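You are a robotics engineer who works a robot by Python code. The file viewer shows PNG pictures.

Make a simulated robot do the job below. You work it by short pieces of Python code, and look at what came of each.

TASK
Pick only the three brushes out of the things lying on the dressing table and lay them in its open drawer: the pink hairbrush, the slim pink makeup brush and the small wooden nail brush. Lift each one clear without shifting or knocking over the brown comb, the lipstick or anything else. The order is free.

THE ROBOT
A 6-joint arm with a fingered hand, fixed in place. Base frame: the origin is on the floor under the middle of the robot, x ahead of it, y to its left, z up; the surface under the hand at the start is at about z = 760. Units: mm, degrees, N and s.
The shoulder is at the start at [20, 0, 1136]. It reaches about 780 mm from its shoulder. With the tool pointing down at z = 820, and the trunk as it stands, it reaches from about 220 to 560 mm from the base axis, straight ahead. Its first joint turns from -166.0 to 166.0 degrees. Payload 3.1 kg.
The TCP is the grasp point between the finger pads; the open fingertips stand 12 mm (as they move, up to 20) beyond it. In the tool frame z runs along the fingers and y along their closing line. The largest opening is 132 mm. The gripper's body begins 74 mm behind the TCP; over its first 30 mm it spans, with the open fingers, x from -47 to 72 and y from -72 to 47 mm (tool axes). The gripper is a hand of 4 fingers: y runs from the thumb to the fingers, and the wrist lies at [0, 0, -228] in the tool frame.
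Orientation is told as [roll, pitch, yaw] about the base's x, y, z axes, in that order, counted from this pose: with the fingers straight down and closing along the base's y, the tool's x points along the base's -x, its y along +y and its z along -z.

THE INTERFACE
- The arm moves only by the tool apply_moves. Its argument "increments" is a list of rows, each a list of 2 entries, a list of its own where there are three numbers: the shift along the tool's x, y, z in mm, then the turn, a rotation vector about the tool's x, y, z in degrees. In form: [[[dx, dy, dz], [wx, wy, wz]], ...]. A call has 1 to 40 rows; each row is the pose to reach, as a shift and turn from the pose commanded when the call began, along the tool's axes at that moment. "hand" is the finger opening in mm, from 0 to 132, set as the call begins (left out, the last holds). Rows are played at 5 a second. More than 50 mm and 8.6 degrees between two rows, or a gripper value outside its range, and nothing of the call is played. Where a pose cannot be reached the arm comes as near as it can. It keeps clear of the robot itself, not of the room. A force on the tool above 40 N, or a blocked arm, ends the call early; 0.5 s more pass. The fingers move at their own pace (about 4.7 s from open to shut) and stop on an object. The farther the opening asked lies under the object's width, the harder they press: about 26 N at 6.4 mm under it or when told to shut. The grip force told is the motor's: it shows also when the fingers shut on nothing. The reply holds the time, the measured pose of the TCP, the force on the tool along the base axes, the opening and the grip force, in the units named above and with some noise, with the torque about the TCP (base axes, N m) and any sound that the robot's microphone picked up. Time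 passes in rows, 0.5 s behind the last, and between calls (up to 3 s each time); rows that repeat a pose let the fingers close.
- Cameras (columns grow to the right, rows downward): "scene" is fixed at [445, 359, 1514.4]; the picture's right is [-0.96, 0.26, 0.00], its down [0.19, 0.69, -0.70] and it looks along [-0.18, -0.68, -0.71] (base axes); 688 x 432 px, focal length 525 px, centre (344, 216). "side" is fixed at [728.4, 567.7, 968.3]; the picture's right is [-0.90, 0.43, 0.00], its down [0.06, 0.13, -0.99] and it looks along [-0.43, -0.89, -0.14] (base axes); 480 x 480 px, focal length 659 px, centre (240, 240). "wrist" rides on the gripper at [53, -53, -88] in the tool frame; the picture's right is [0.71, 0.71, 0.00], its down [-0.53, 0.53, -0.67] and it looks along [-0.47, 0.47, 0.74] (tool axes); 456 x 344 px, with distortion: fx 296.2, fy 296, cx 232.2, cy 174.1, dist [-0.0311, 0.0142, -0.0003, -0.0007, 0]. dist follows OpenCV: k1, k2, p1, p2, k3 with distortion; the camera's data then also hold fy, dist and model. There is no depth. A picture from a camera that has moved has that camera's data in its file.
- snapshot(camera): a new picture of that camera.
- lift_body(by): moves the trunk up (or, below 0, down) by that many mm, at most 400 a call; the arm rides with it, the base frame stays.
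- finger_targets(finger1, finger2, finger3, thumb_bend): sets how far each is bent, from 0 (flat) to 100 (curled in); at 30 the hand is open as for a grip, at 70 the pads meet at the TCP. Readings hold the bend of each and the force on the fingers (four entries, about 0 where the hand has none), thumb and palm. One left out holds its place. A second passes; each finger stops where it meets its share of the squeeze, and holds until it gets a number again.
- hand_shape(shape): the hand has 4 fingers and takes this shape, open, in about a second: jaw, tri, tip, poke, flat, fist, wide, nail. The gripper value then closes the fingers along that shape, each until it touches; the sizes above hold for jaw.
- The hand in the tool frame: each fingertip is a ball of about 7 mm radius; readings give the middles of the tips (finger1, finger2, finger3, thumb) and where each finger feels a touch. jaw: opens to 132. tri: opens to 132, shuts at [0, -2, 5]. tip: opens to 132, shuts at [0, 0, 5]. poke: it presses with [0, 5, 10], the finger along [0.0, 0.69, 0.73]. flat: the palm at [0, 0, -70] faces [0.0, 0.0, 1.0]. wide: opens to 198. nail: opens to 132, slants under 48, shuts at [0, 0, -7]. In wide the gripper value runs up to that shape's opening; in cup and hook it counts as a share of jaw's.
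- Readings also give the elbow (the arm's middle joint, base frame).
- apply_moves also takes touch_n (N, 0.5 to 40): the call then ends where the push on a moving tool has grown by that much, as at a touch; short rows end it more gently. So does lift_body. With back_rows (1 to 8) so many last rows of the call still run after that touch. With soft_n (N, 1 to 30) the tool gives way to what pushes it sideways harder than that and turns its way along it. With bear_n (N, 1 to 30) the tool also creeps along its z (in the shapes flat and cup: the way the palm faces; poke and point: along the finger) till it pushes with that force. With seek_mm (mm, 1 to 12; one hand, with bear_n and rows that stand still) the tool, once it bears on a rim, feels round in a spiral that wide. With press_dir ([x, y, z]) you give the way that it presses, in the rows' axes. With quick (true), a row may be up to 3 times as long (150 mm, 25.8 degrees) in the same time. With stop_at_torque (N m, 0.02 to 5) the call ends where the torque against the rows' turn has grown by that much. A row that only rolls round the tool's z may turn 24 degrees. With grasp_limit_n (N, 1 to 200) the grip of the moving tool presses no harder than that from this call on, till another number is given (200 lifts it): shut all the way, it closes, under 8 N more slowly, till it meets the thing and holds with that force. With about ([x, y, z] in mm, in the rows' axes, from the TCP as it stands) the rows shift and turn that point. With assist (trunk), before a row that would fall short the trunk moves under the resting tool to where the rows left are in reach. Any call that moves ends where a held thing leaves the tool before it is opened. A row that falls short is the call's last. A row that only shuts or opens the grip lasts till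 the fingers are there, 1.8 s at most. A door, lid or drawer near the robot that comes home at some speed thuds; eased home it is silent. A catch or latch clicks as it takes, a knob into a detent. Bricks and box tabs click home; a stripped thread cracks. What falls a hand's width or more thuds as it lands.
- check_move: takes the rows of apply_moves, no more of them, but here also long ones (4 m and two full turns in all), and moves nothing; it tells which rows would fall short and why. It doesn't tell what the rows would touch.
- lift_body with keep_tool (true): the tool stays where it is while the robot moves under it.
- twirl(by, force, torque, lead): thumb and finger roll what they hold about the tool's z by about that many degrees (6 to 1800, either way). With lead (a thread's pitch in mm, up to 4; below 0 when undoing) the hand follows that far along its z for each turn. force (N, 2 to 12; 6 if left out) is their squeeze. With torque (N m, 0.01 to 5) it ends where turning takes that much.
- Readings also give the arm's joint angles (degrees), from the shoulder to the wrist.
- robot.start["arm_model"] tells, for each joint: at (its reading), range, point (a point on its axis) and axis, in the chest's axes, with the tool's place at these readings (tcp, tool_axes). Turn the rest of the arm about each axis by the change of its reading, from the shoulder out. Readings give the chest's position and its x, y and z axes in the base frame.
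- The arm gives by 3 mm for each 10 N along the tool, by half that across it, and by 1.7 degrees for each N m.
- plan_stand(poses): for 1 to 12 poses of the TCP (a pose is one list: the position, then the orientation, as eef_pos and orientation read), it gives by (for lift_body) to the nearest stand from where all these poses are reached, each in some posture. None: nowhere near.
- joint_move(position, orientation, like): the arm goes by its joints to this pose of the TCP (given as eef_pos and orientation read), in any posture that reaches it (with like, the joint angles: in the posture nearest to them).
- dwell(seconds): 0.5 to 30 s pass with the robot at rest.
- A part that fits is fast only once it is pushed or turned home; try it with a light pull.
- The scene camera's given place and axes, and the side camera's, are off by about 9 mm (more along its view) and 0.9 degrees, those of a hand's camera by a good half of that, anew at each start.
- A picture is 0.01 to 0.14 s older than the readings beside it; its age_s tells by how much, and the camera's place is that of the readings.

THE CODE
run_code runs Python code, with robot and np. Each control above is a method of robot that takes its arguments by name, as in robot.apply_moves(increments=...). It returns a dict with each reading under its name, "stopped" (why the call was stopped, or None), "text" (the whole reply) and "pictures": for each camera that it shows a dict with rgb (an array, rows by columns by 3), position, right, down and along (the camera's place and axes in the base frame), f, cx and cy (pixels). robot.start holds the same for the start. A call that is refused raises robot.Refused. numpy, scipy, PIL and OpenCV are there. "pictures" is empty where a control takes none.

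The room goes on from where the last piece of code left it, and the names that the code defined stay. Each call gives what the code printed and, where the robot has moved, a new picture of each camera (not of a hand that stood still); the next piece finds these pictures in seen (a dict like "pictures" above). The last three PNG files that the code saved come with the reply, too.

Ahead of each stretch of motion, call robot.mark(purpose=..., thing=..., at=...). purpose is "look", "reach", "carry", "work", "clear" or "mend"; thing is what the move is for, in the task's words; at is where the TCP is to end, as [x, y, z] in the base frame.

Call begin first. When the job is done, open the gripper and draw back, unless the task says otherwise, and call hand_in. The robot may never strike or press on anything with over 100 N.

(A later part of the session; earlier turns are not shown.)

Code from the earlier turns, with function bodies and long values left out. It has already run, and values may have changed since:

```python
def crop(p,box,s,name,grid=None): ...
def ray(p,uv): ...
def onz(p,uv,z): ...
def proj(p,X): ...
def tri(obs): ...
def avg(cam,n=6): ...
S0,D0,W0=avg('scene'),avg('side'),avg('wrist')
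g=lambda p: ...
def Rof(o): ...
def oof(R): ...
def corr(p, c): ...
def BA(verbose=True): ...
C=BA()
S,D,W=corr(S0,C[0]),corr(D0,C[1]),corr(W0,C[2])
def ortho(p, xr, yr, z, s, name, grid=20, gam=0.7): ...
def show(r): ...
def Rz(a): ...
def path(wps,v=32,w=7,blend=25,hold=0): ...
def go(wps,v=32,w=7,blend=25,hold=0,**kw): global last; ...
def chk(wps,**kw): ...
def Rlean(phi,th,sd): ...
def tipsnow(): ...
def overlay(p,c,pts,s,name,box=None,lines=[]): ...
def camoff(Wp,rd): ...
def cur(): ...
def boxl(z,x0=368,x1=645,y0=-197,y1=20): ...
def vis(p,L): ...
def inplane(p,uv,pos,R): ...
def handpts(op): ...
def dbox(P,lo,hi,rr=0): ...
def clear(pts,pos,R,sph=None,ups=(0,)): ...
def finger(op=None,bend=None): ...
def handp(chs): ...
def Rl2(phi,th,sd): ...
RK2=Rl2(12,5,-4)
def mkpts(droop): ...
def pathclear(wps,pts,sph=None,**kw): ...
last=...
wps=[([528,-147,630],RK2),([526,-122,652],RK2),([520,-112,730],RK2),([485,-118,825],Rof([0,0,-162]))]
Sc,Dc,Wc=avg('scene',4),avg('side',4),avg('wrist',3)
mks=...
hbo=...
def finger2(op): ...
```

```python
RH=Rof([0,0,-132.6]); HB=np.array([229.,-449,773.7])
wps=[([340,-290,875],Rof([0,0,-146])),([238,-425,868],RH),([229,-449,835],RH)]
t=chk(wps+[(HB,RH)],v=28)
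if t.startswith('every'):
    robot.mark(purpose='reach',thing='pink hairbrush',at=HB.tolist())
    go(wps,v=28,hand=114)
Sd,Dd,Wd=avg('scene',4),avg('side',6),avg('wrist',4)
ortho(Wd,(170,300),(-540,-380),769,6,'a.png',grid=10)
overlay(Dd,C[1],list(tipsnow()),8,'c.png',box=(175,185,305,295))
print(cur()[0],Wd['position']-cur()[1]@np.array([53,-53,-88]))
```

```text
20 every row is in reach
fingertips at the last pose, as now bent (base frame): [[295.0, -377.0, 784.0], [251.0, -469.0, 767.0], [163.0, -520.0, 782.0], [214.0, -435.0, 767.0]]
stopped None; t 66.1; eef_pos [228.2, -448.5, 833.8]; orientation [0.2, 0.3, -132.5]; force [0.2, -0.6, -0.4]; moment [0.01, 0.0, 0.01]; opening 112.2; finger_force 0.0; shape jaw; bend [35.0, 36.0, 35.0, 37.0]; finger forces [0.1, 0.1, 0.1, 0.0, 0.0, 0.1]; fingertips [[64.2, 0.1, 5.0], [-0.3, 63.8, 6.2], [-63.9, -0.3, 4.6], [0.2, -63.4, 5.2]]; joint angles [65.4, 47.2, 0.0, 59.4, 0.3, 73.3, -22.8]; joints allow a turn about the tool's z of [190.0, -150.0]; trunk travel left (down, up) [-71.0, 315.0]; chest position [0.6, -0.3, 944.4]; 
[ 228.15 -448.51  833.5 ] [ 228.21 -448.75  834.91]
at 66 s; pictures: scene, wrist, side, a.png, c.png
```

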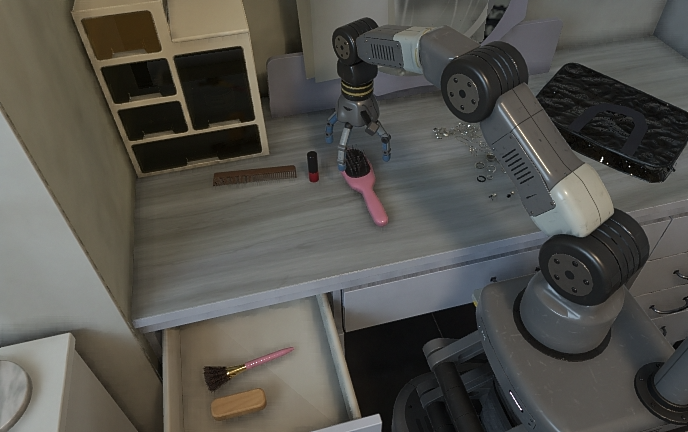

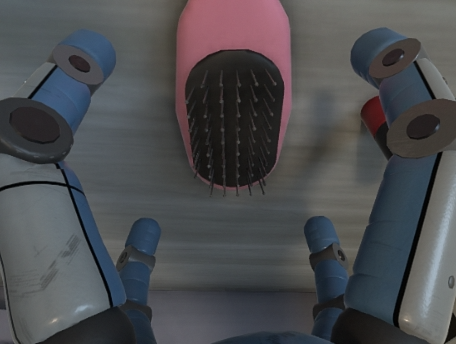

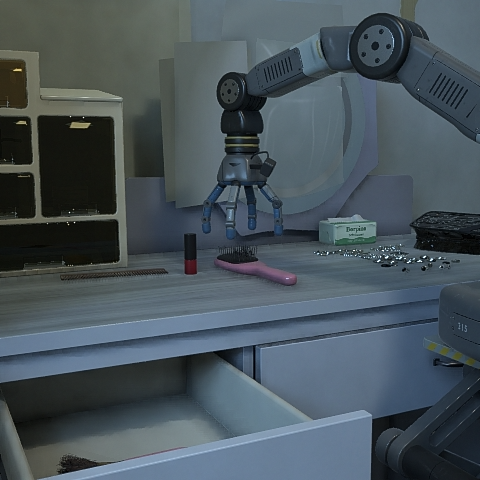

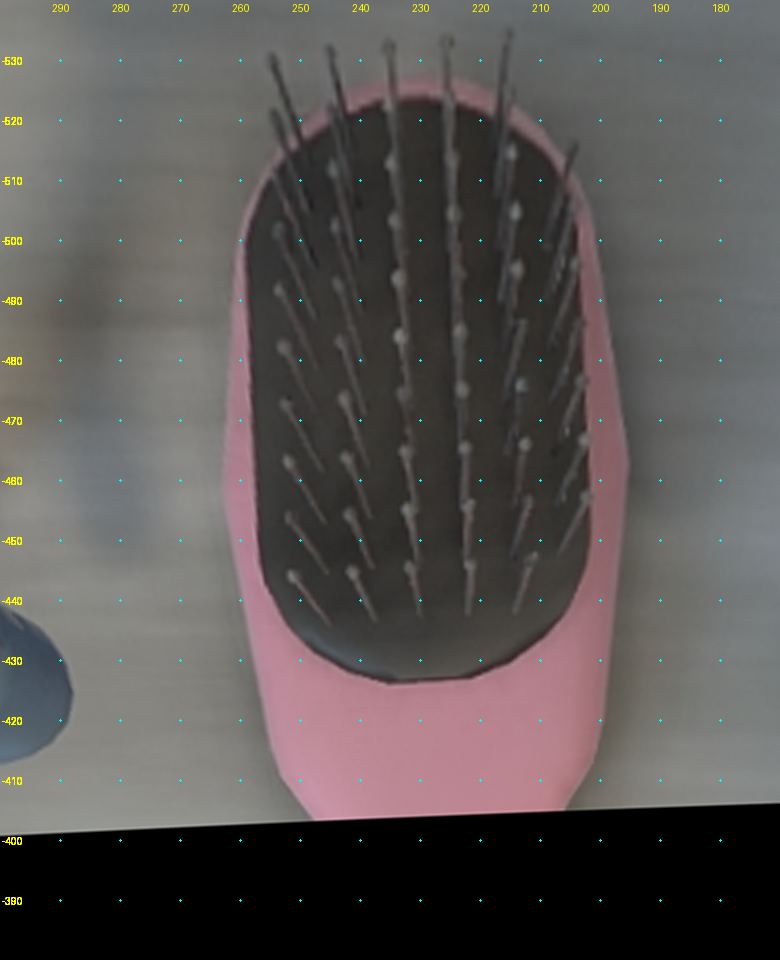

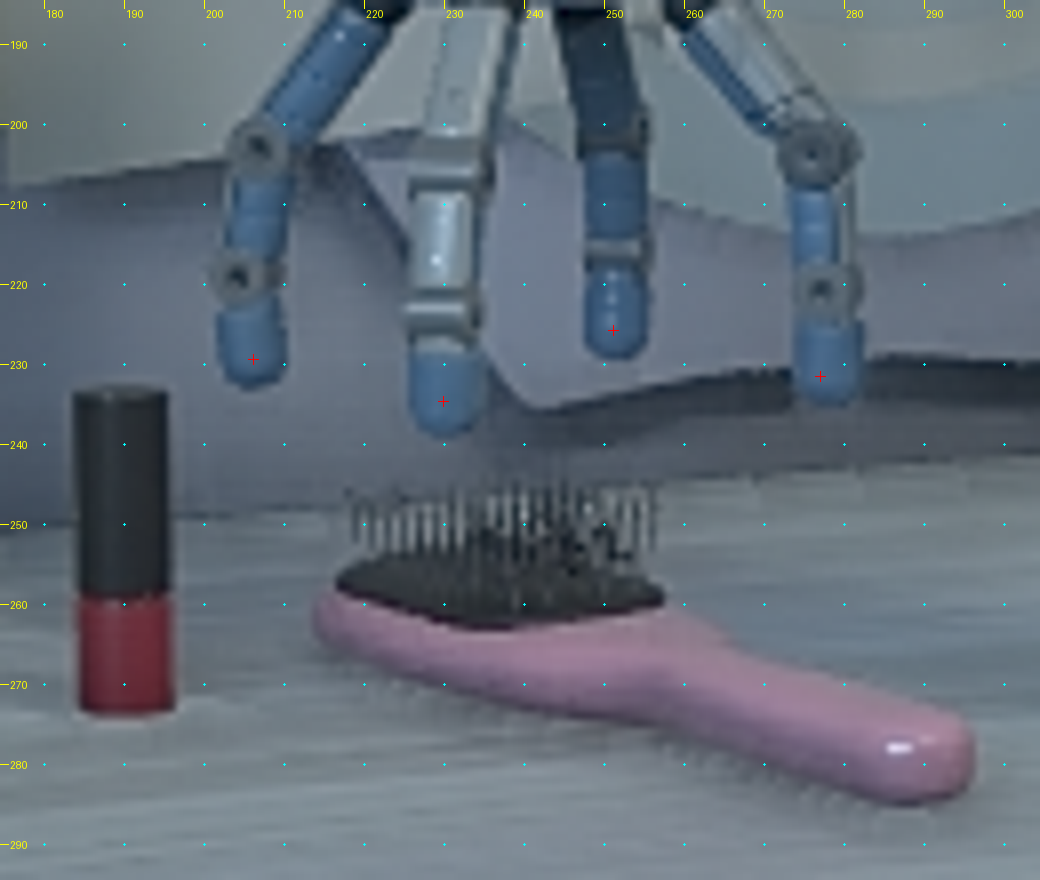

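```python
HB=np.array([228.8,-453,773.4])
go([(HB,RH)],v=14,touch_n=3,hand=112)
last=robot.apply_moves(increments=[[[0,0,0],[0,0,0]]],hand=66,grasp_limit_n=9); show(last)
Dd,Wd=avg('side',6),avg('wrist',3)
overlay(Wd,np.zeros(6),list(tipsnow()),3,'a.png')
overlay(Dd,C[1],list(tipsnow()),8,'c.png',box=(175,205,305,295))
```

```text
stopped None; t 69.0; eef_pos [228.6, -454.5, 773.3]; orientation [-0.3, 0.0, -132.6]; force [0.5, 1.2, 0.3]; moment [-0.02, 0.01, 0.04]; opening 112.6; finger_force 0.1; shape jaw; bend [36.0, 36.0, 36.0, 36.0]; finger forces [0.1, 0.1, 0.0, 0.1, 0.0, 0.0]; fingertips [[63.0, 0.2, 5.1], [-0.3, 63.8, 6.2], [-63.7, 0.1, 5.6], [0.6, -63.0, 5.4]]; joint angles [65.3, 53.2, 0.0, 61.1, -0.1, 65.9, -22.7]; joints allow a turn about the tool's z of [190.0, -150.0]; trunk travel left (down, up) [-71.0, 315.0]; chest position [0.7, -0.3, 944.4]; 
stopped None; t 70.5; eef_pos [228.6, -454.4, 773.2]; orientation [-0.3, 0.0, -132.6]; force [-0.1, 0.3, -0.3]; mean force [-0.12, -0.03, -0.02]; moment [0.01, 0.03, -0.01]; opening 83.8; finger_force 8.9; shape jaw; bend [47.0, 45.0, 44.0, 44.0]; finger forces [6.7, 7.9, 9.3, 0.1, 5.1, 0.1]; fingertips [[45.3, 0.3, 6.1], [0.7, 47.9, 4.9], [-49.1, -0.1, 5.1], [0.3, -50.7, 6.1]]; touch [[41.2, -2.1, 5.4], [-2.2, 44.8, 5.8], [-45.9, 2.8, 4.7], [2.8, -47.4, 6.3]]; joint angles [65.3, 53.2, 0.0, 61.1, -0.1, 65.9, -22.6]; joints allow a turn about the tool's z of [190.0, -150.0]; trunk travel left (down, up) [-71.0, 315.0]; chest position [0.7, -0.4, 944.4];
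at 70 s; pictures: scene, wrist, side, a.png, c.png
```

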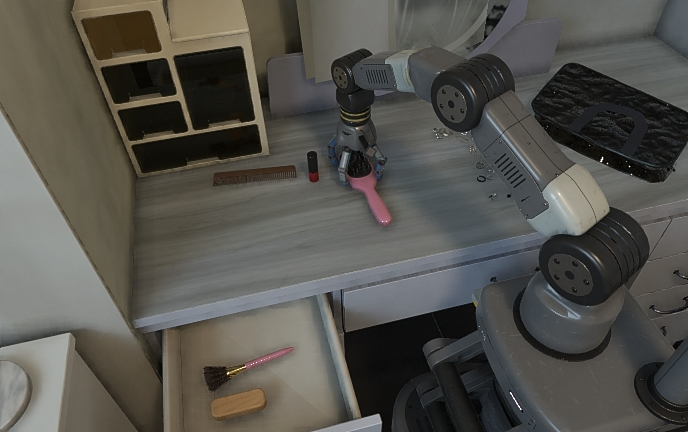

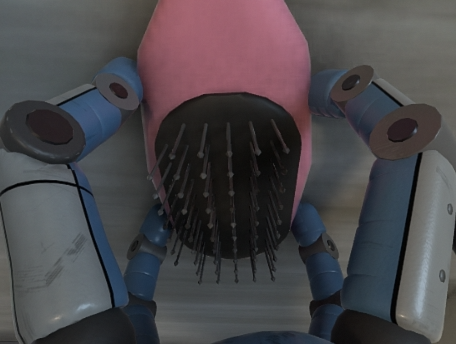

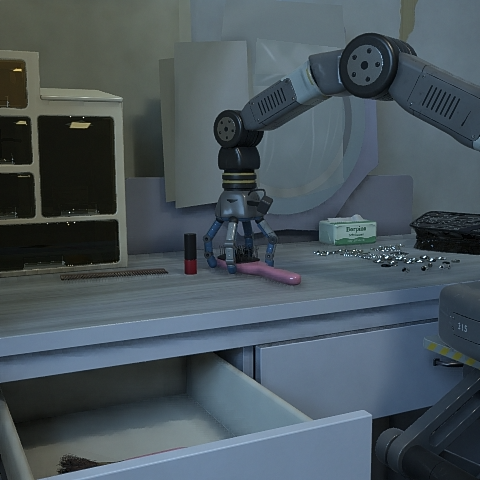

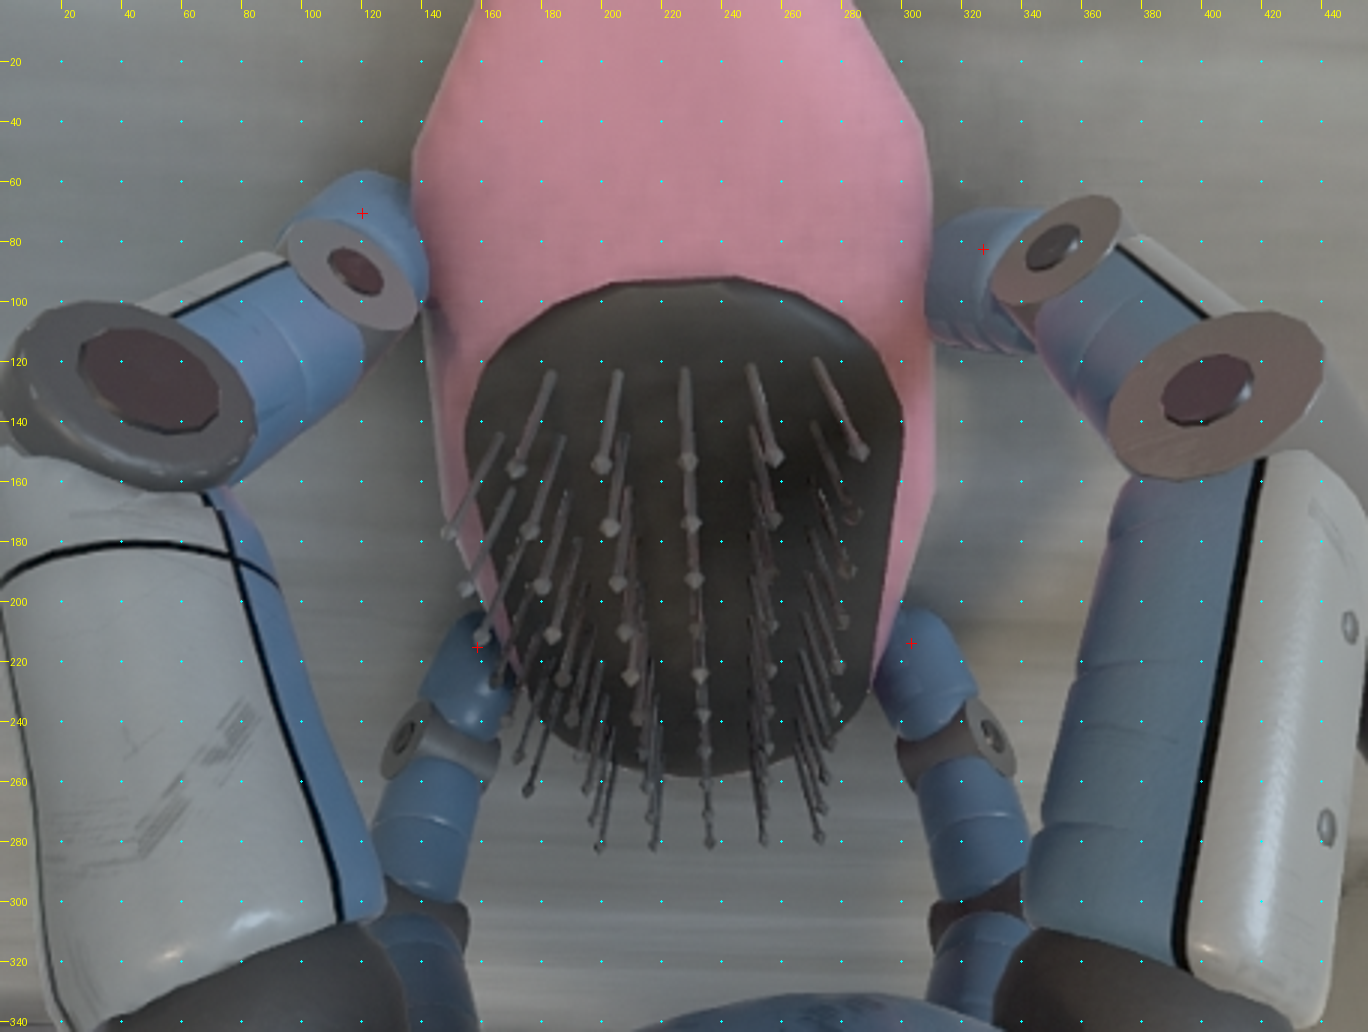

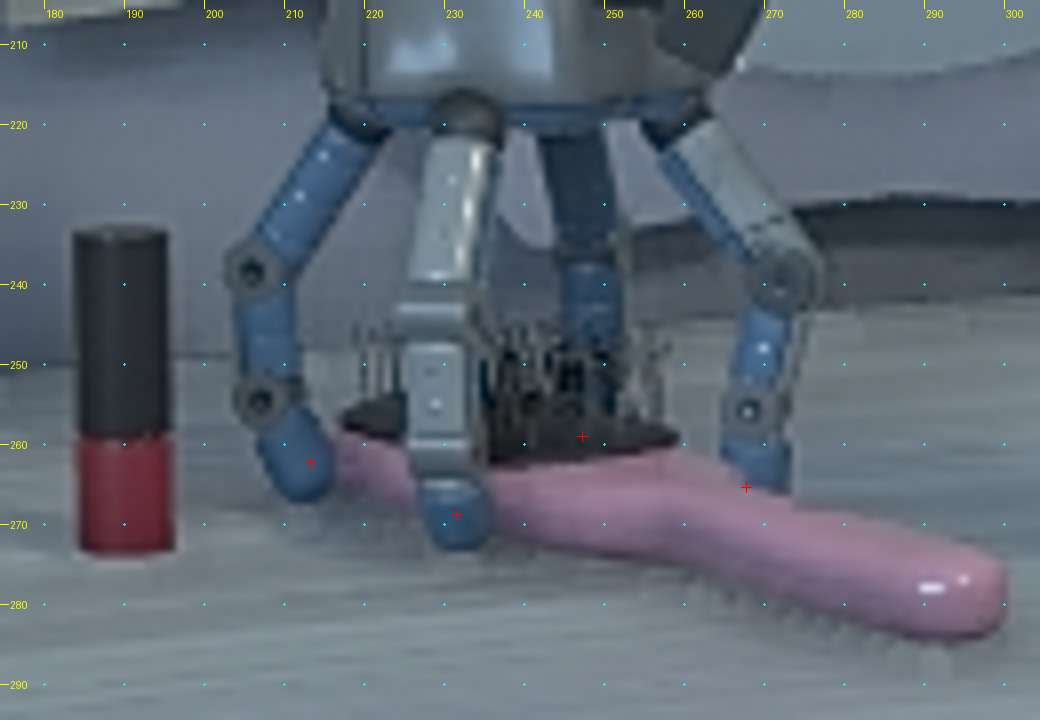

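```python
robot.mark(purpose='carry',thing='pink hairbrush',at=[440,-41,598])
p,R=cur()
go([(p+[0,0,28],RH)],v=8)
Se,De,We=avg('scene',4),avg('side',6),avg('wrist',3)
overlay(De,C[1],list(tipsnow()),8,'c.png',box=(175,195,315,295))
ortho(corr(Se,C[0]),(160,300),(-540,-265),cur()[0][2]-4.5,4,'b.png',grid=10)
ortho(We,(170,300),(-540,-380),cur()[0][2]-4.5,5,'a.png',grid=10)
print(cur()[0])
```

```text
stopped None; t 71.9; eef_pos [228.4, -454.4, 802.2]; orientation [0.3, -0.3, -132.6]; force [-0.2, 0.3, -0.6]; moment [-0.01, -0.02, 0.0]; opening 83.8; finger_force 8.6; shape jaw; bend [47.0, 45.0, 44.0, 44.0]; finger forces [6.7, 8.0, 9.2, 0.0, 5.3, 0.0]; fingertips [[45.3, 0.3, 6.1], [0.7, 47.9, 4.9], [-49.1, -0.1, 5.1], [0.3, -50.7, 6.1]]; touch [[40.9, -1.8, 5.2], [-2.5, 45.5, 5.5], [-45.4, 1.6, 4.7], [3.2, -47.2, 5.7]]; joint angles [65.3, 50.2, 0.0, 60.7, -0.1, 68.7, -22.6]; joints allow a turn about the tool's z of [190.0, -150.0]; trunk travel left (down, up) [-71.0, 315.0]; chest position [0.6, -0.3, 944.4]; 
[ 228.95 -453.38  802.05]
at 72 s; pictures: scene, wrist, side, c.png, b.png, a.png
```

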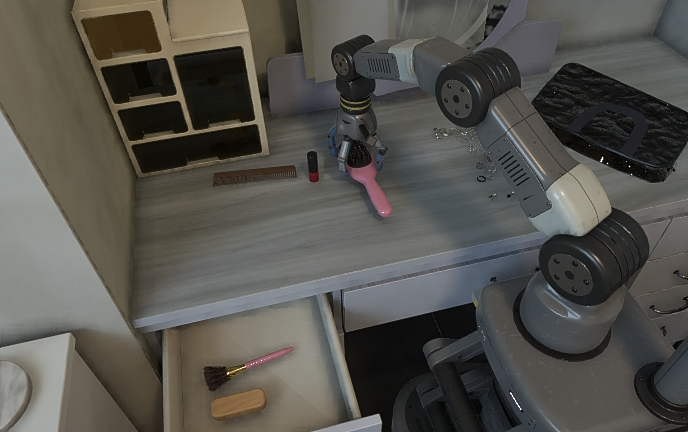

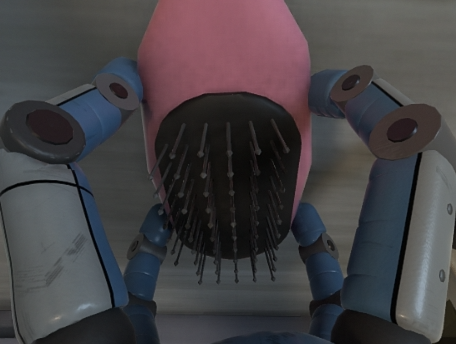

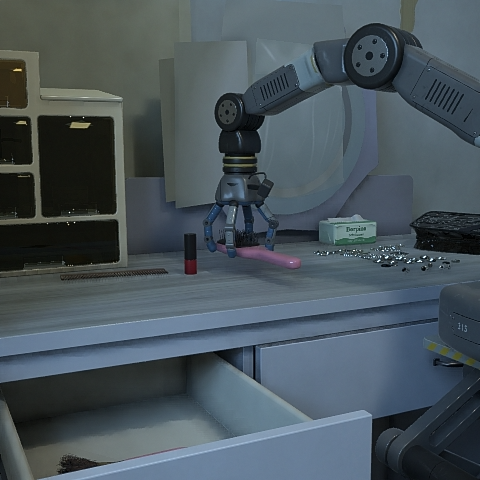

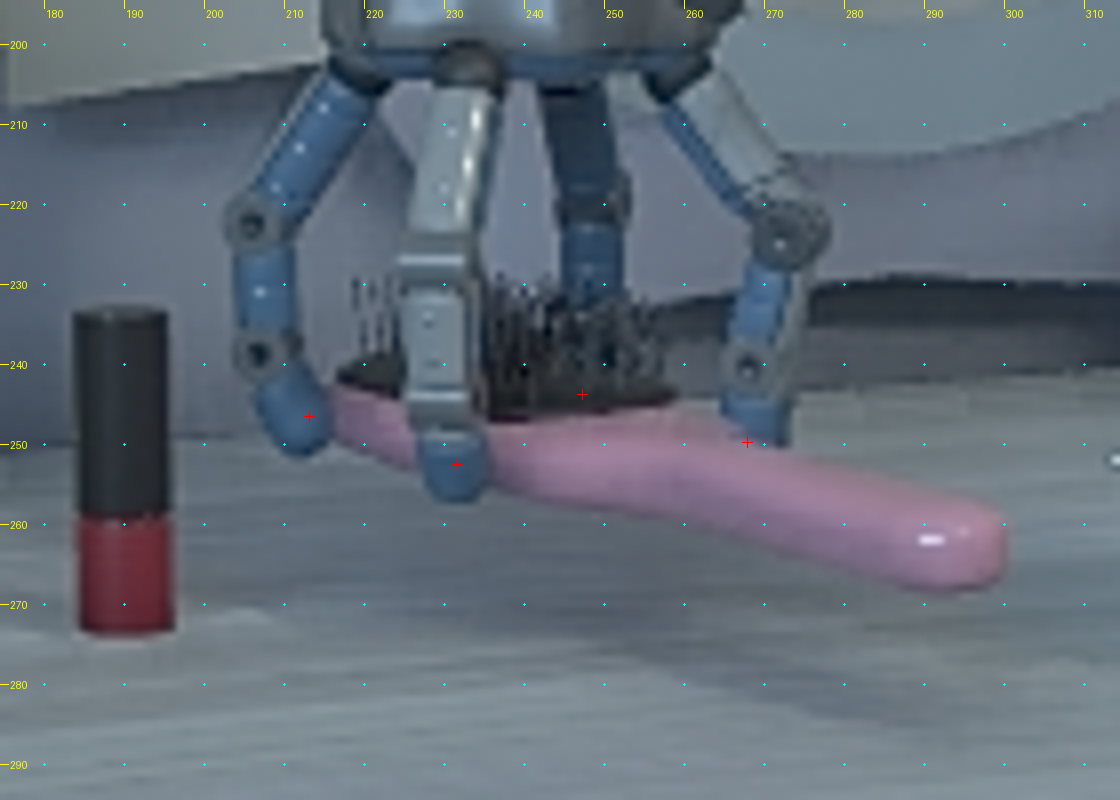

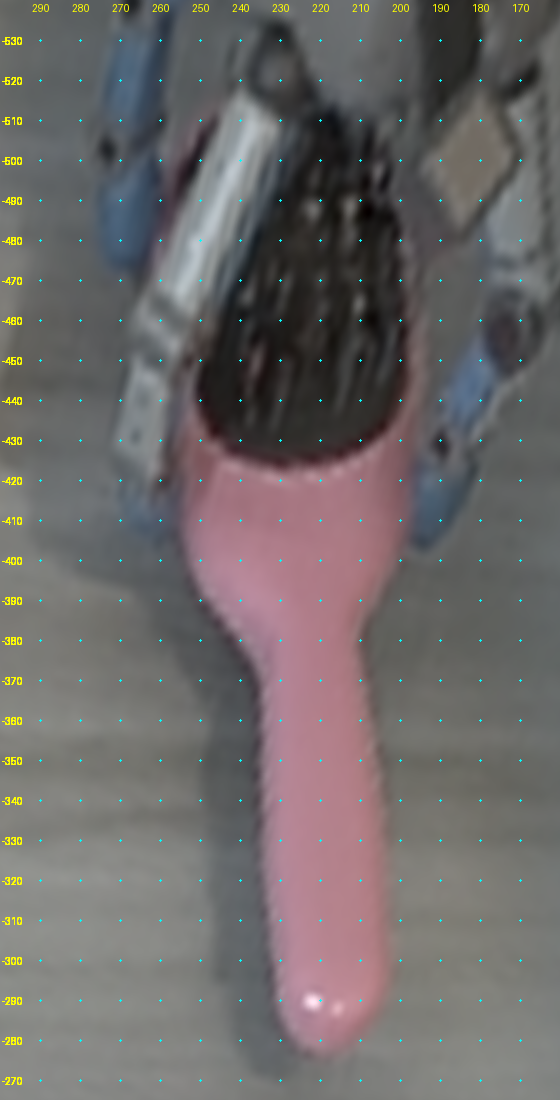

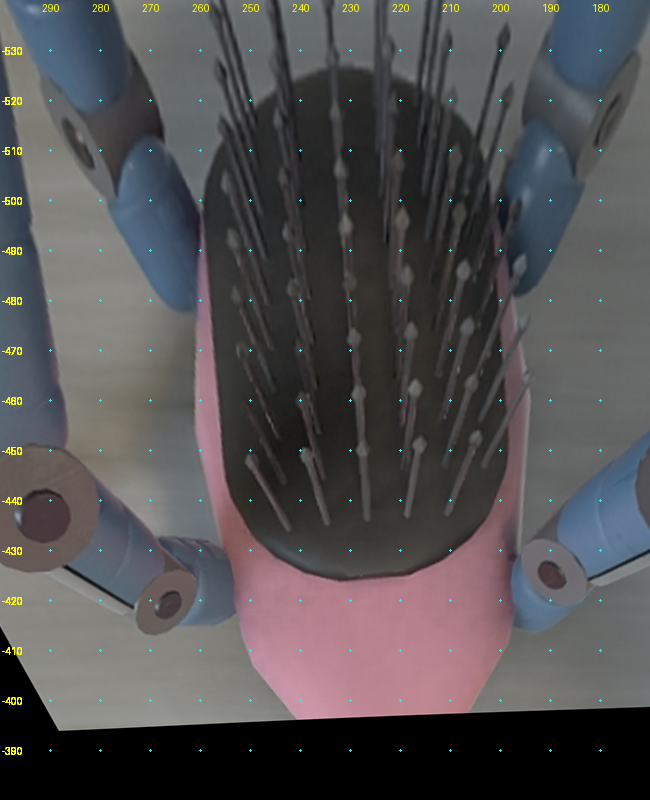

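```python
RH2=Rof([0,0,-225])
wps=[([230,-405,850],Rof([0,0,-136])),([425,-70,835],Rof([0,0,-220])),([440,-46,785],RH2),([440,-44,690],RH2)]
t=chk(wps+[([440,-41,596],RH2)],v=26)
if t.startswith('every'):
    go(wps,v=26)
Se,De,We=avg('scene',4),avg('side',4),avg('wrist',3)
p,R=cur(); print(p)
hbo=[(-164,3,9),(-150,6,9),(-125,6,9),(-100,5,9),(-80,3,9),(-65,8,9),(-48,16,9),(-30,20,9),(8,24.5,9),(40,21,9),(52,14,9),(59,4,9)]
hb_b=np.array([[s,j*w,-4.5] for s,w,rr in hbo for j in(-1,1)])
hbp=np.hstack([hb_b@Rof([0,0,-46.2]),np.full((len(hb_b),1),9)])
print(clear(np.concatenate([handp([finger2(98)]*4),hbp]),np.array([440,-41,598.]),RH2,sph=mks,ups=(0,30,60,120)))
nb=np.array([[498,-99,618.5],[593,-99,618.5],[593,-64,618.5],[498,-64,618.5],[498,-99,618.5]])
overlay(We,np.zeros(6),[],3,'a.png',lines=[vis(We,boxl(585,x0=364)),vis(We,boxl(678,x0=364))])
overlay(Se,C[0],list(tipsnow()),4,'b.png',box=(140,270,400,432),lines=[nb,boxl(678,x0=364)])
```

```text
30 every row is in reach
fingertips at the last pose, as now bent (base frame): [[473.0, -73.0, 592.0], [408.0, -75.0, 592.0], [407.0, -6.0, 592.0], [478.0, -5.0, 591.0]]
stopped None; t 77.6; eef_pos [442.1, -43.3, 690.6]; orientation [0.0, -0.4, 134.8]; force [0.1, 0.5, -1.0]; moment [-0.02, -0.01, -0.01]; opening 83.9; finger_force 8.7; shape jaw; bend [47.0, 45.0, 44.0, 44.0]; finger forces [6.0, 9.2, 9.7, 0.1, 5.1, 0.0]; fingertips [[45.3, 0.3, 6.1], [0.7, 47.9, 4.9], [-49.1, -0.1, 5.1], [0.3, -50.7, 6.1]]; touch [[41.6, -1.9, 4.4], [-2.1, 45.2, 5.4], [-45.9, 1.7, 4.5], [2.9, -47.4, 5.6]]; joint angles [6.1, 47.5, 0.0, 93.0, 0.4, 39.6, 128.7]; joints allow a turn about the tool's z of [40.0, -300.0]; trunk travel left (down, up) [-71.0, 315.0]; chest position [0.2, 0.3, 944.6]; 
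[441.31 -43.73 691.29]
{'right': 6.9, 'left': 33.0, 'front': 9.9, 'panel': 21.9, 'table': 104.9, 'nail': 6.9, 'sph': 67.2}
at 78 s; pictures: scene, wrist, side, a.png, b.png
```

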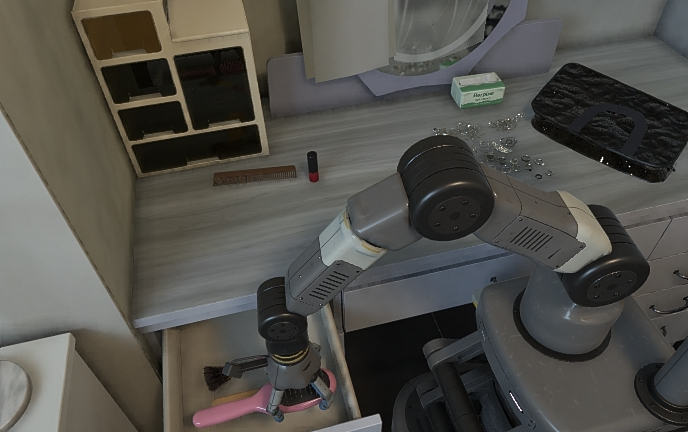

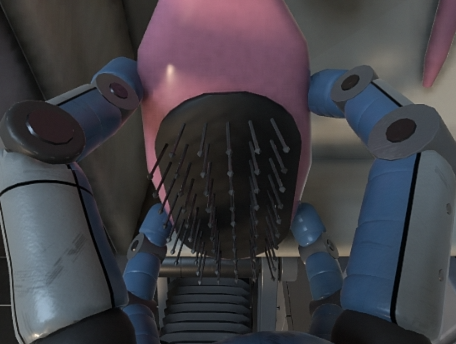

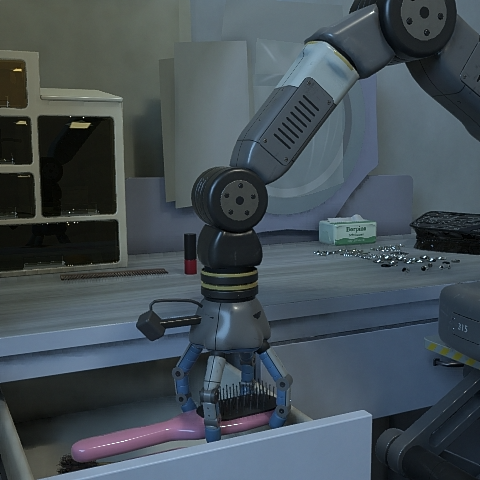

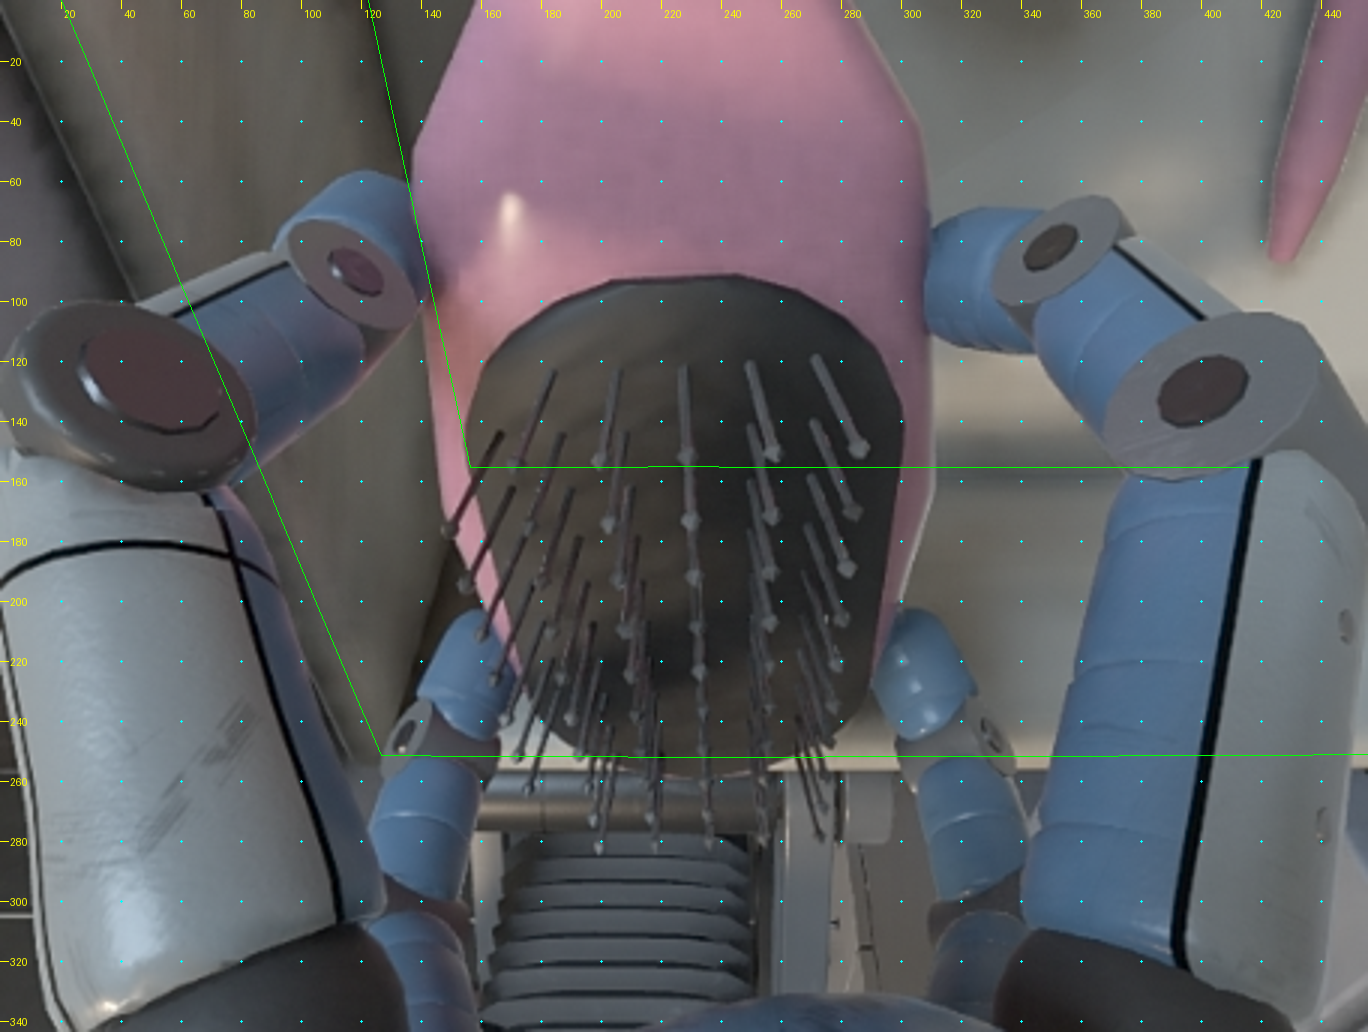

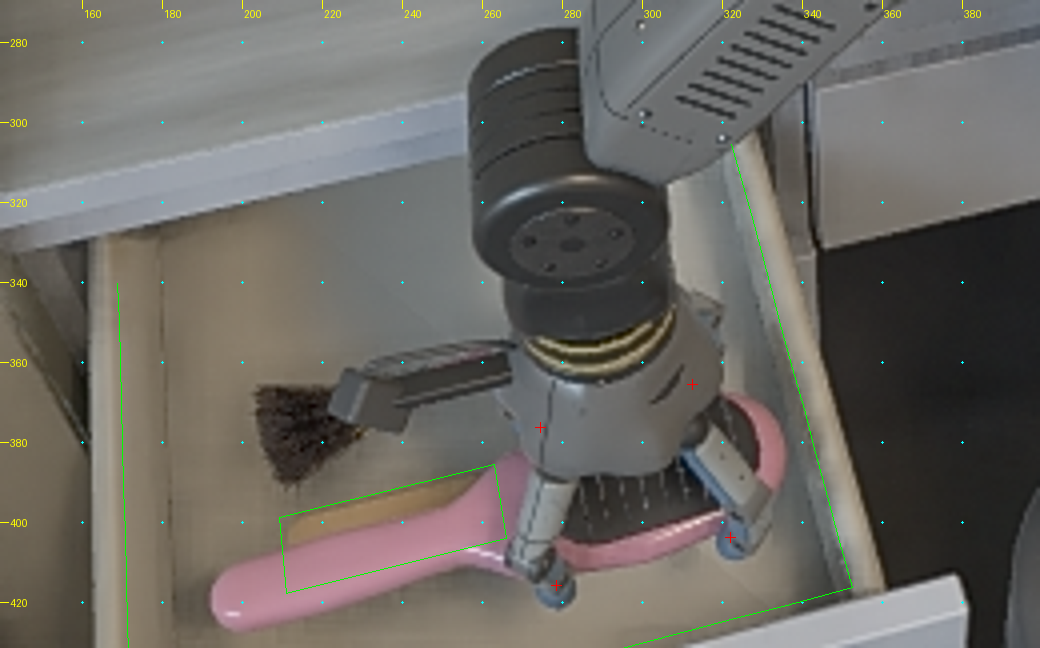

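```python
print(onz(S,(335.5,381),686),onz(S,(198,418),686))
go([([440,-41,655],RH2),([440,-40,610],RH2)],v=16)
if not last['stopped']:
    go([([440,-40,595],RH2)],v=3,touch_n=2.5)
```

```text
[376.71 -41.44 686.  ] [601.79 -37.34 686.  ]
stopped None; t 79.7; eef_pos [441.7, -39.9, 610.5]; orientation [-0.1, 0.1, 134.9]; force [0.0, -0.5, -1.0]; moment [0.01, 0.04, 0.0]; opening 84.3; finger_force 9.6; shape jaw; bend [47.0, 45.0, 44.0, 44.0]; finger forces [5.9, 9.1, 9.7, 0.0, 4.9, 0.1]; fingertips [[45.3, 0.3, 6.1], [0.7, 47.9, 4.9], [-49.1, -0.1, 5.1], [0.3, -50.7, 6.1]]; touch [[41.7, -1.4, 5.3], [-2.2, 44.5, 4.8], [-46.0, 2.2, 6.7], [3.9, -46.5, 6.5]]; joint angles [5.5, 59.7, 0.0, 89.8, 0.2, 30.2, 129.5]; joints allow a turn about the tool's z of [40.0, -300.0]; trunk travel left (down, up) [-71.0, 315.0]; chest position [0.3, 0.4, 944.6]; 
stopped stopped in row 8: the force on the tool changed by as much as was asked; the commanded pose now lies on the row's line, as far along as the tool got; t 81.8; eef_pos [439.8, -39.1, 598.0]; orientation [-0.1, 0.2, 134.9]; force [0.0, 0.3, 0.3]; moment [0.0, -0.02, -0.01]; opening 84.2; finger_force 9.1; shape jaw; bend [47.0, 45.0, 44.0, 44.0]; finger forces [5.3, 9.4, 9.7, 0.0, 4.6, 0.0]; fingertips [[45.3, 0.3, 6.1], [0.7, 47.9, 4.9], [-49.1, -0.1, 5.1], [0.3, -50.7, 6.1]]; touch [[41.3, -2.8, 4.3], [-1.7, 44.7, 5.5], [-45.7, 2.2, 5.2], [2.9, -46.3, 5.9]]; joint angles [5.5, 61.6, 0.0, 89.1, 0.2, 28.9, 129.4]; joints allow a turn about the tool's z of [40.0, -300.0]; trunk travel left (down, up) [-71.0, 315.0]; chest position [0.2, 0.3, 944.6]; stopped in row 8 the force on the tool changed by as much as was asked; the commanded pose now lies on the row's line, as far along as the tool got;
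at 82 s; pictures: scene, wrist, side
```

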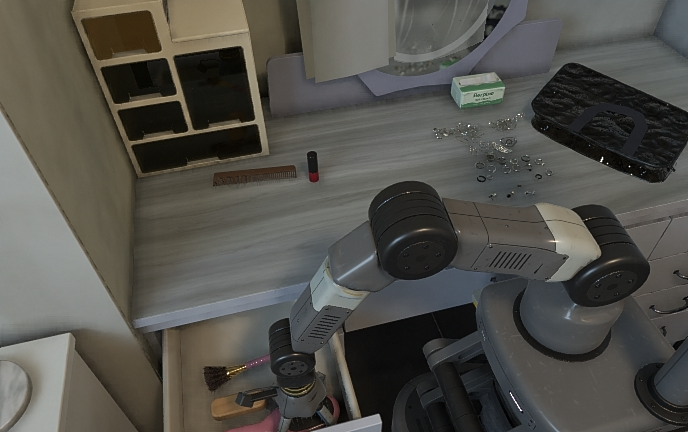

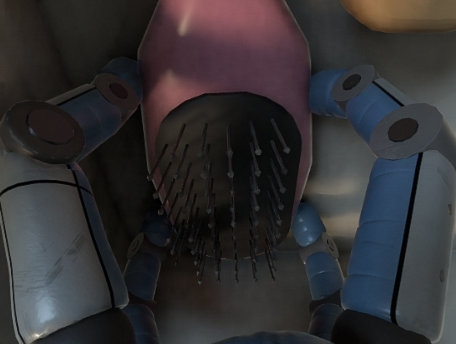

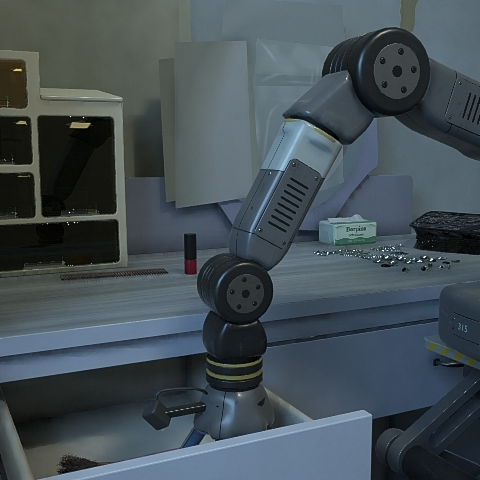

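```python
robot.mark(purpose='clear',thing='pink hairbrush',at=[400,-110,890])
last=robot.apply_moves(increments=[[[0,0,0],[0,0,0]]],hand=98); show(last)
if max(last['finger forces'])<1.5:
    go([([440,-40,650],RH2),([440,-48,740],RH2),([400,-110,890],RH2)],v=26)
Sf,Df=avg('scene',5),avg('side',5)
crop(g(Sf),(140,290,400,432),5,'a.png')
A=np.concatenate([g(S0)[40:240,130:600],g(Sf)[40:240,130:600]],0); crop(A,(0,0,470,400),3,'b.png')
A=np.concatenate([g(D0)[190:480],g(Df)[190:480]],0); crop(A,(0,0,480,580),2,'c.png')
```

```text
stopped None; t 82.9; eef_pos [440.3, -40.0, 598.4]; orientation [-0.1, 0.2, 134.9]; force [-0.2, 0.0, 0.3]; mean force [0.12, 0.2, 0.47]; moment [-0.03, 0.01, -0.04]; opening 96.8; finger_force 0.1; shape jaw; bend [40.0, 40.0, 40.0, 42.0]; finger forces [0.0, 0.1, 0.0, 0.0, 0.0, 0.0]; fingertips [[56.5, 0.2, 5.4], [0.4, 55.8, 4.6], [-55.5, 0.0, 5.2], [0.4, -55.4, 5.5]]; joint angles [5.6, 61.6, 0.0, 89.2, 0.2, 28.8, 129.3]; joints allow a turn about the tool's z of [40.0, -300.0]; trunk travel left (down, up) [-71.0, 315.0]; chest position [0.2, 0.4, 944.6]; 
stopped None; t 86.1; eef_pos [399.6, -110.4, 888.8]; orientation [-0.1, -0.1, 135.4]; force [-0.6, 0.5, 0.4]; moment [-0.03, 0.02, 0.0]; opening 96.9; finger_force 0.1; shape jaw; bend [40.0, 40.0, 40.0, 42.0]; finger forces [0.0, 0.0, 0.1, 0.0, 0.0, 0.0]; fingertips [[56.5, 0.2, 5.4], [0.4, 55.8, 4.6], [-55.5, 0.0, 5.2], [0.4, -55.4, 5.5]]; joint angles [16.3, 21.3, 0.0, 91.0, 0.2, 67.8, 118.2]; joints allow a turn about the tool's z of [50.0, -290.0]; trunk travel left (down, up) [-71.0, 315.0]; chest position [-0.2, 0.2, 944.6];
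at 86 s; pictures: scene, wrist, side, a.png, b.png, c.png
```

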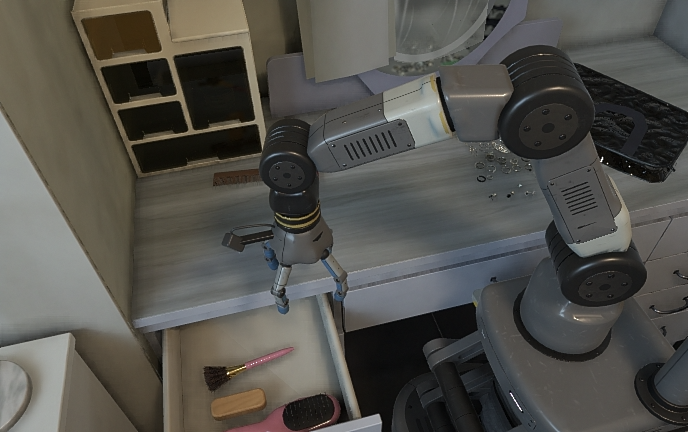

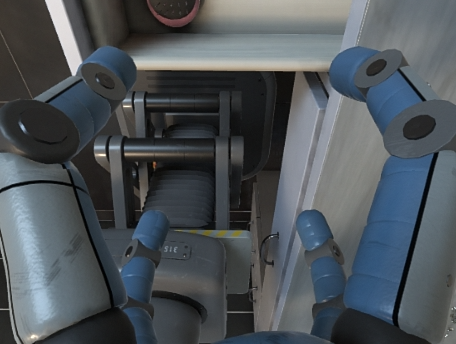

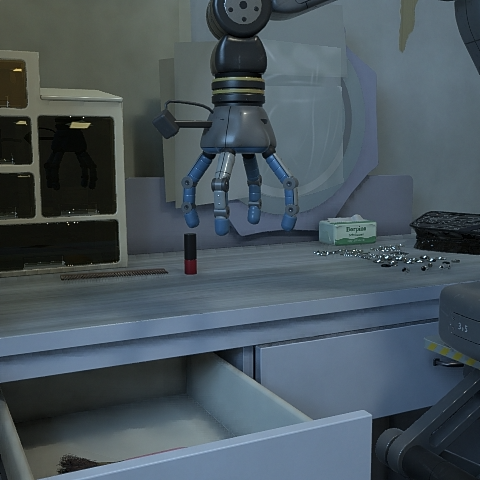

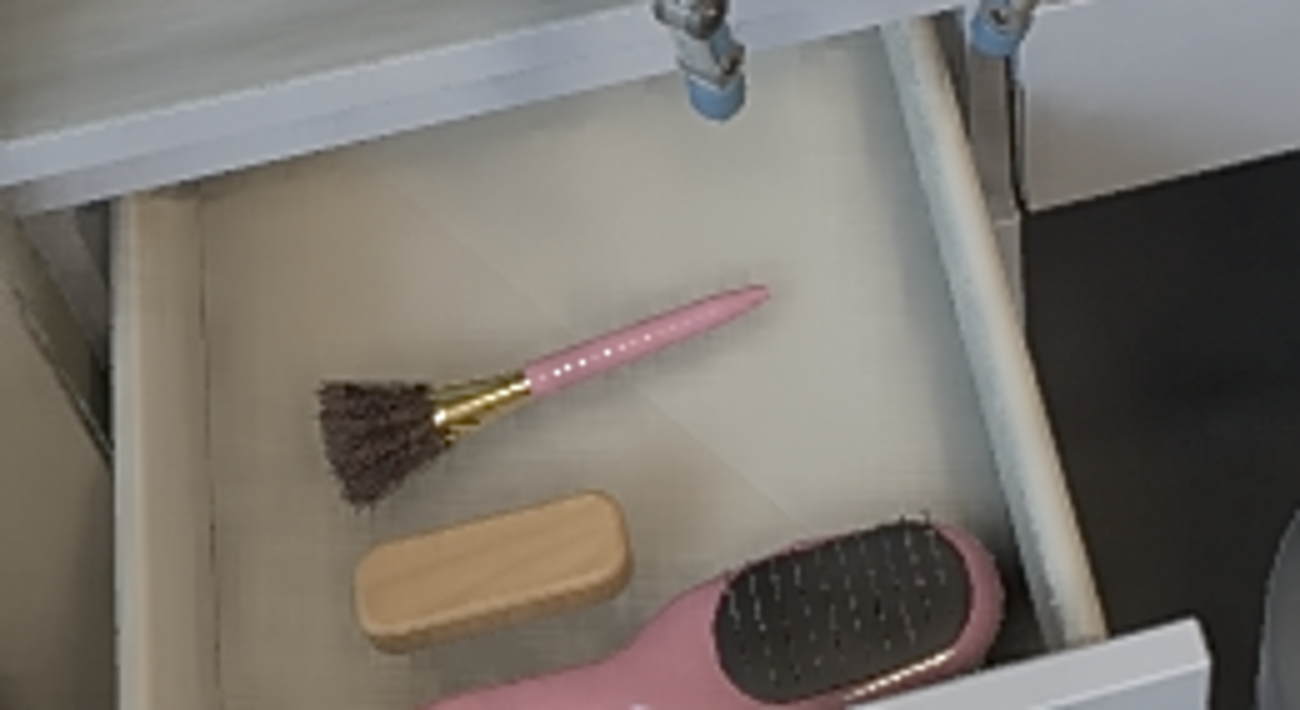

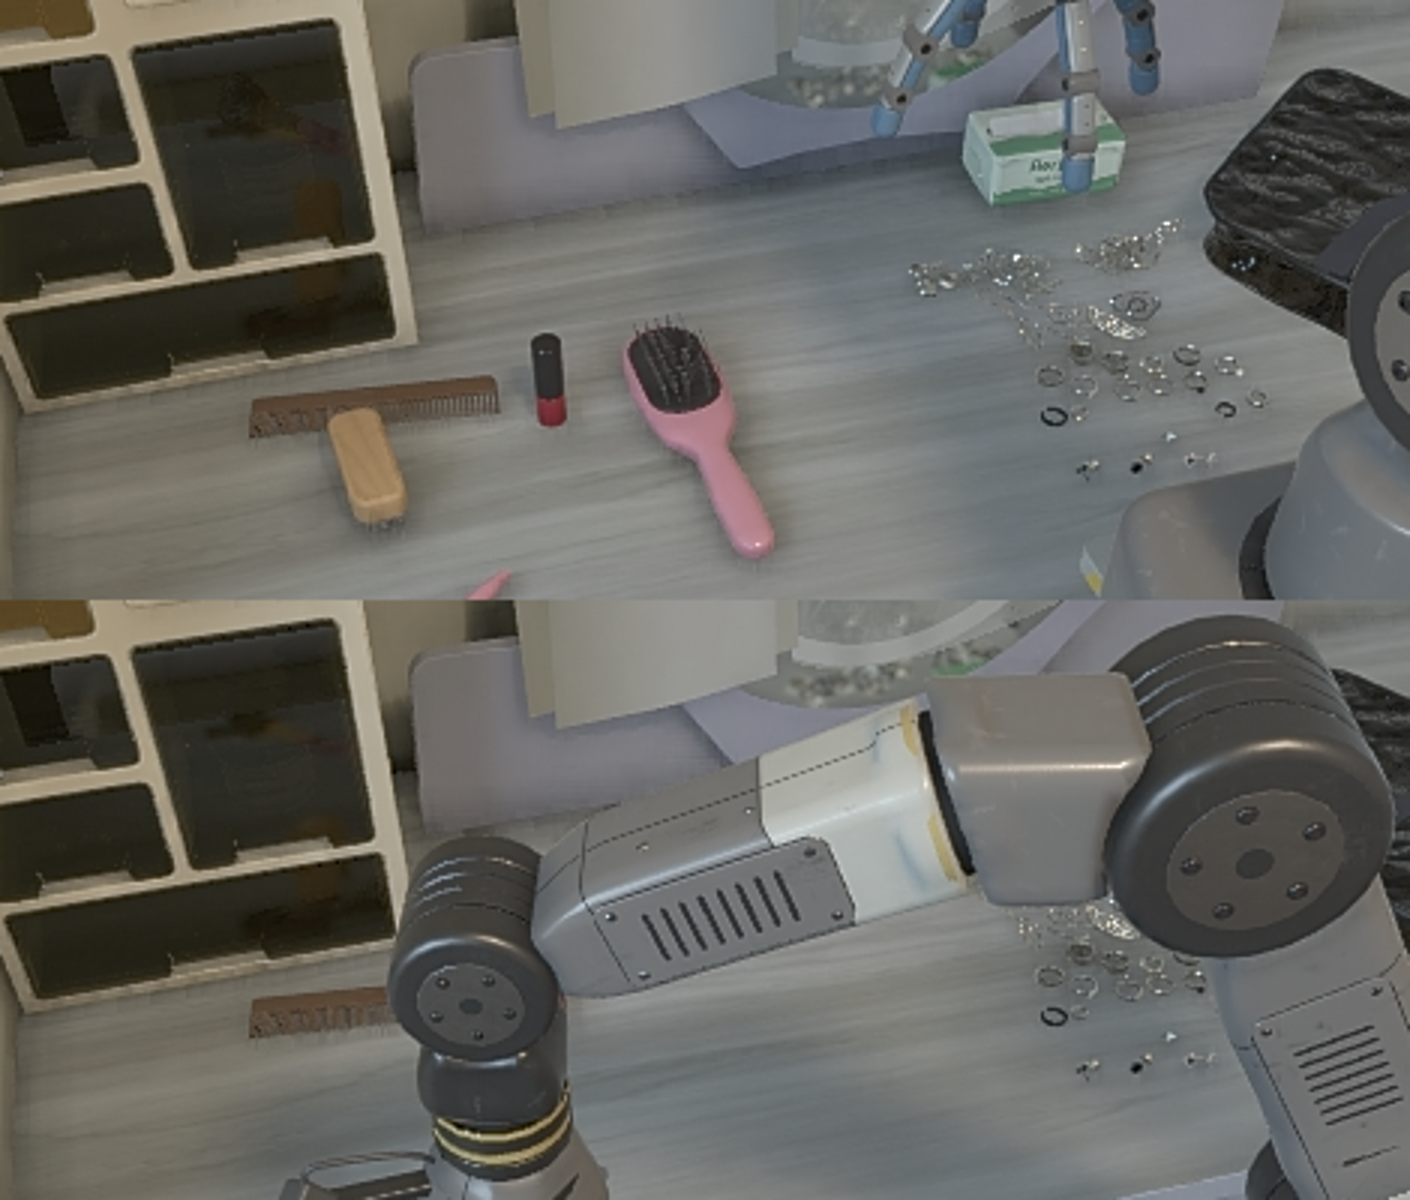

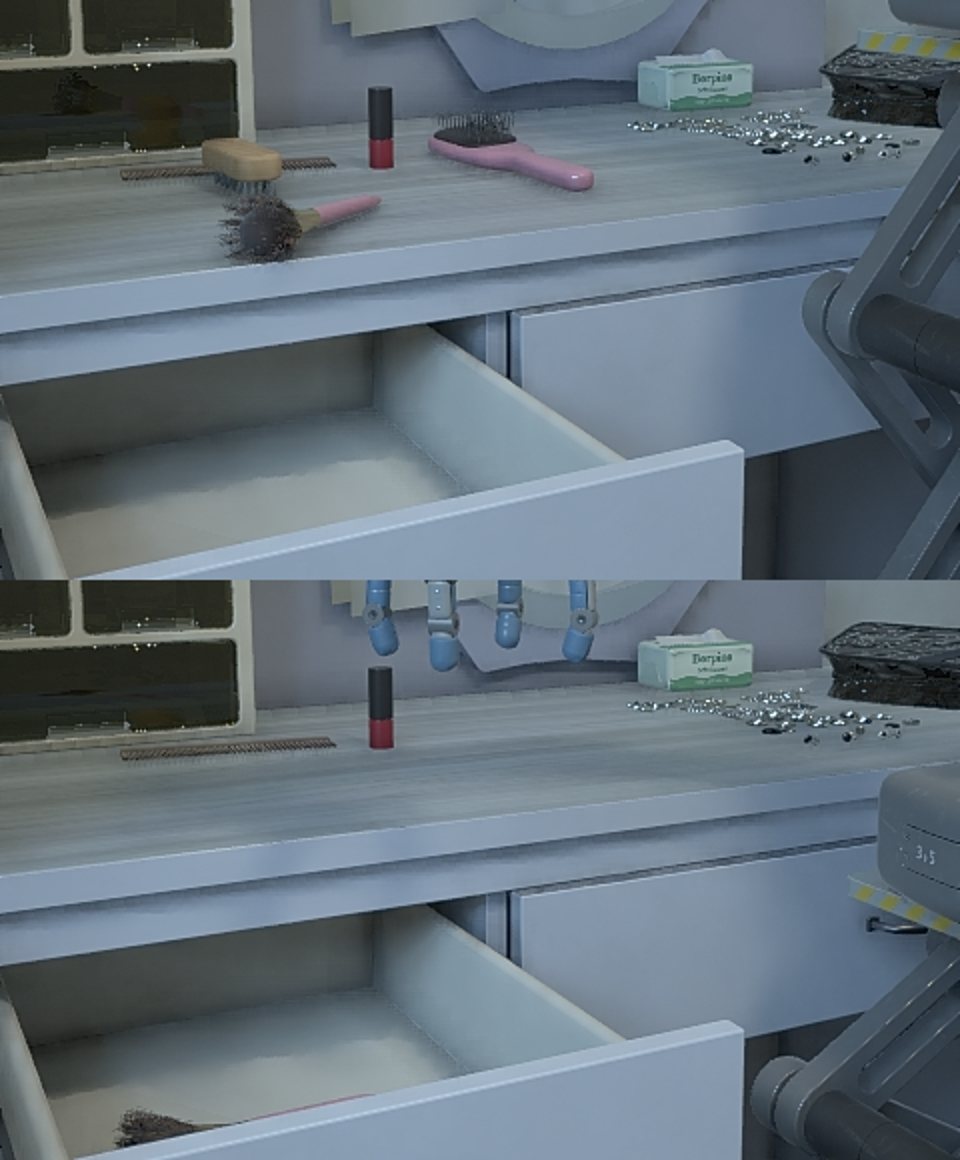

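Request:
hand_in()

```text
Handed in.
```

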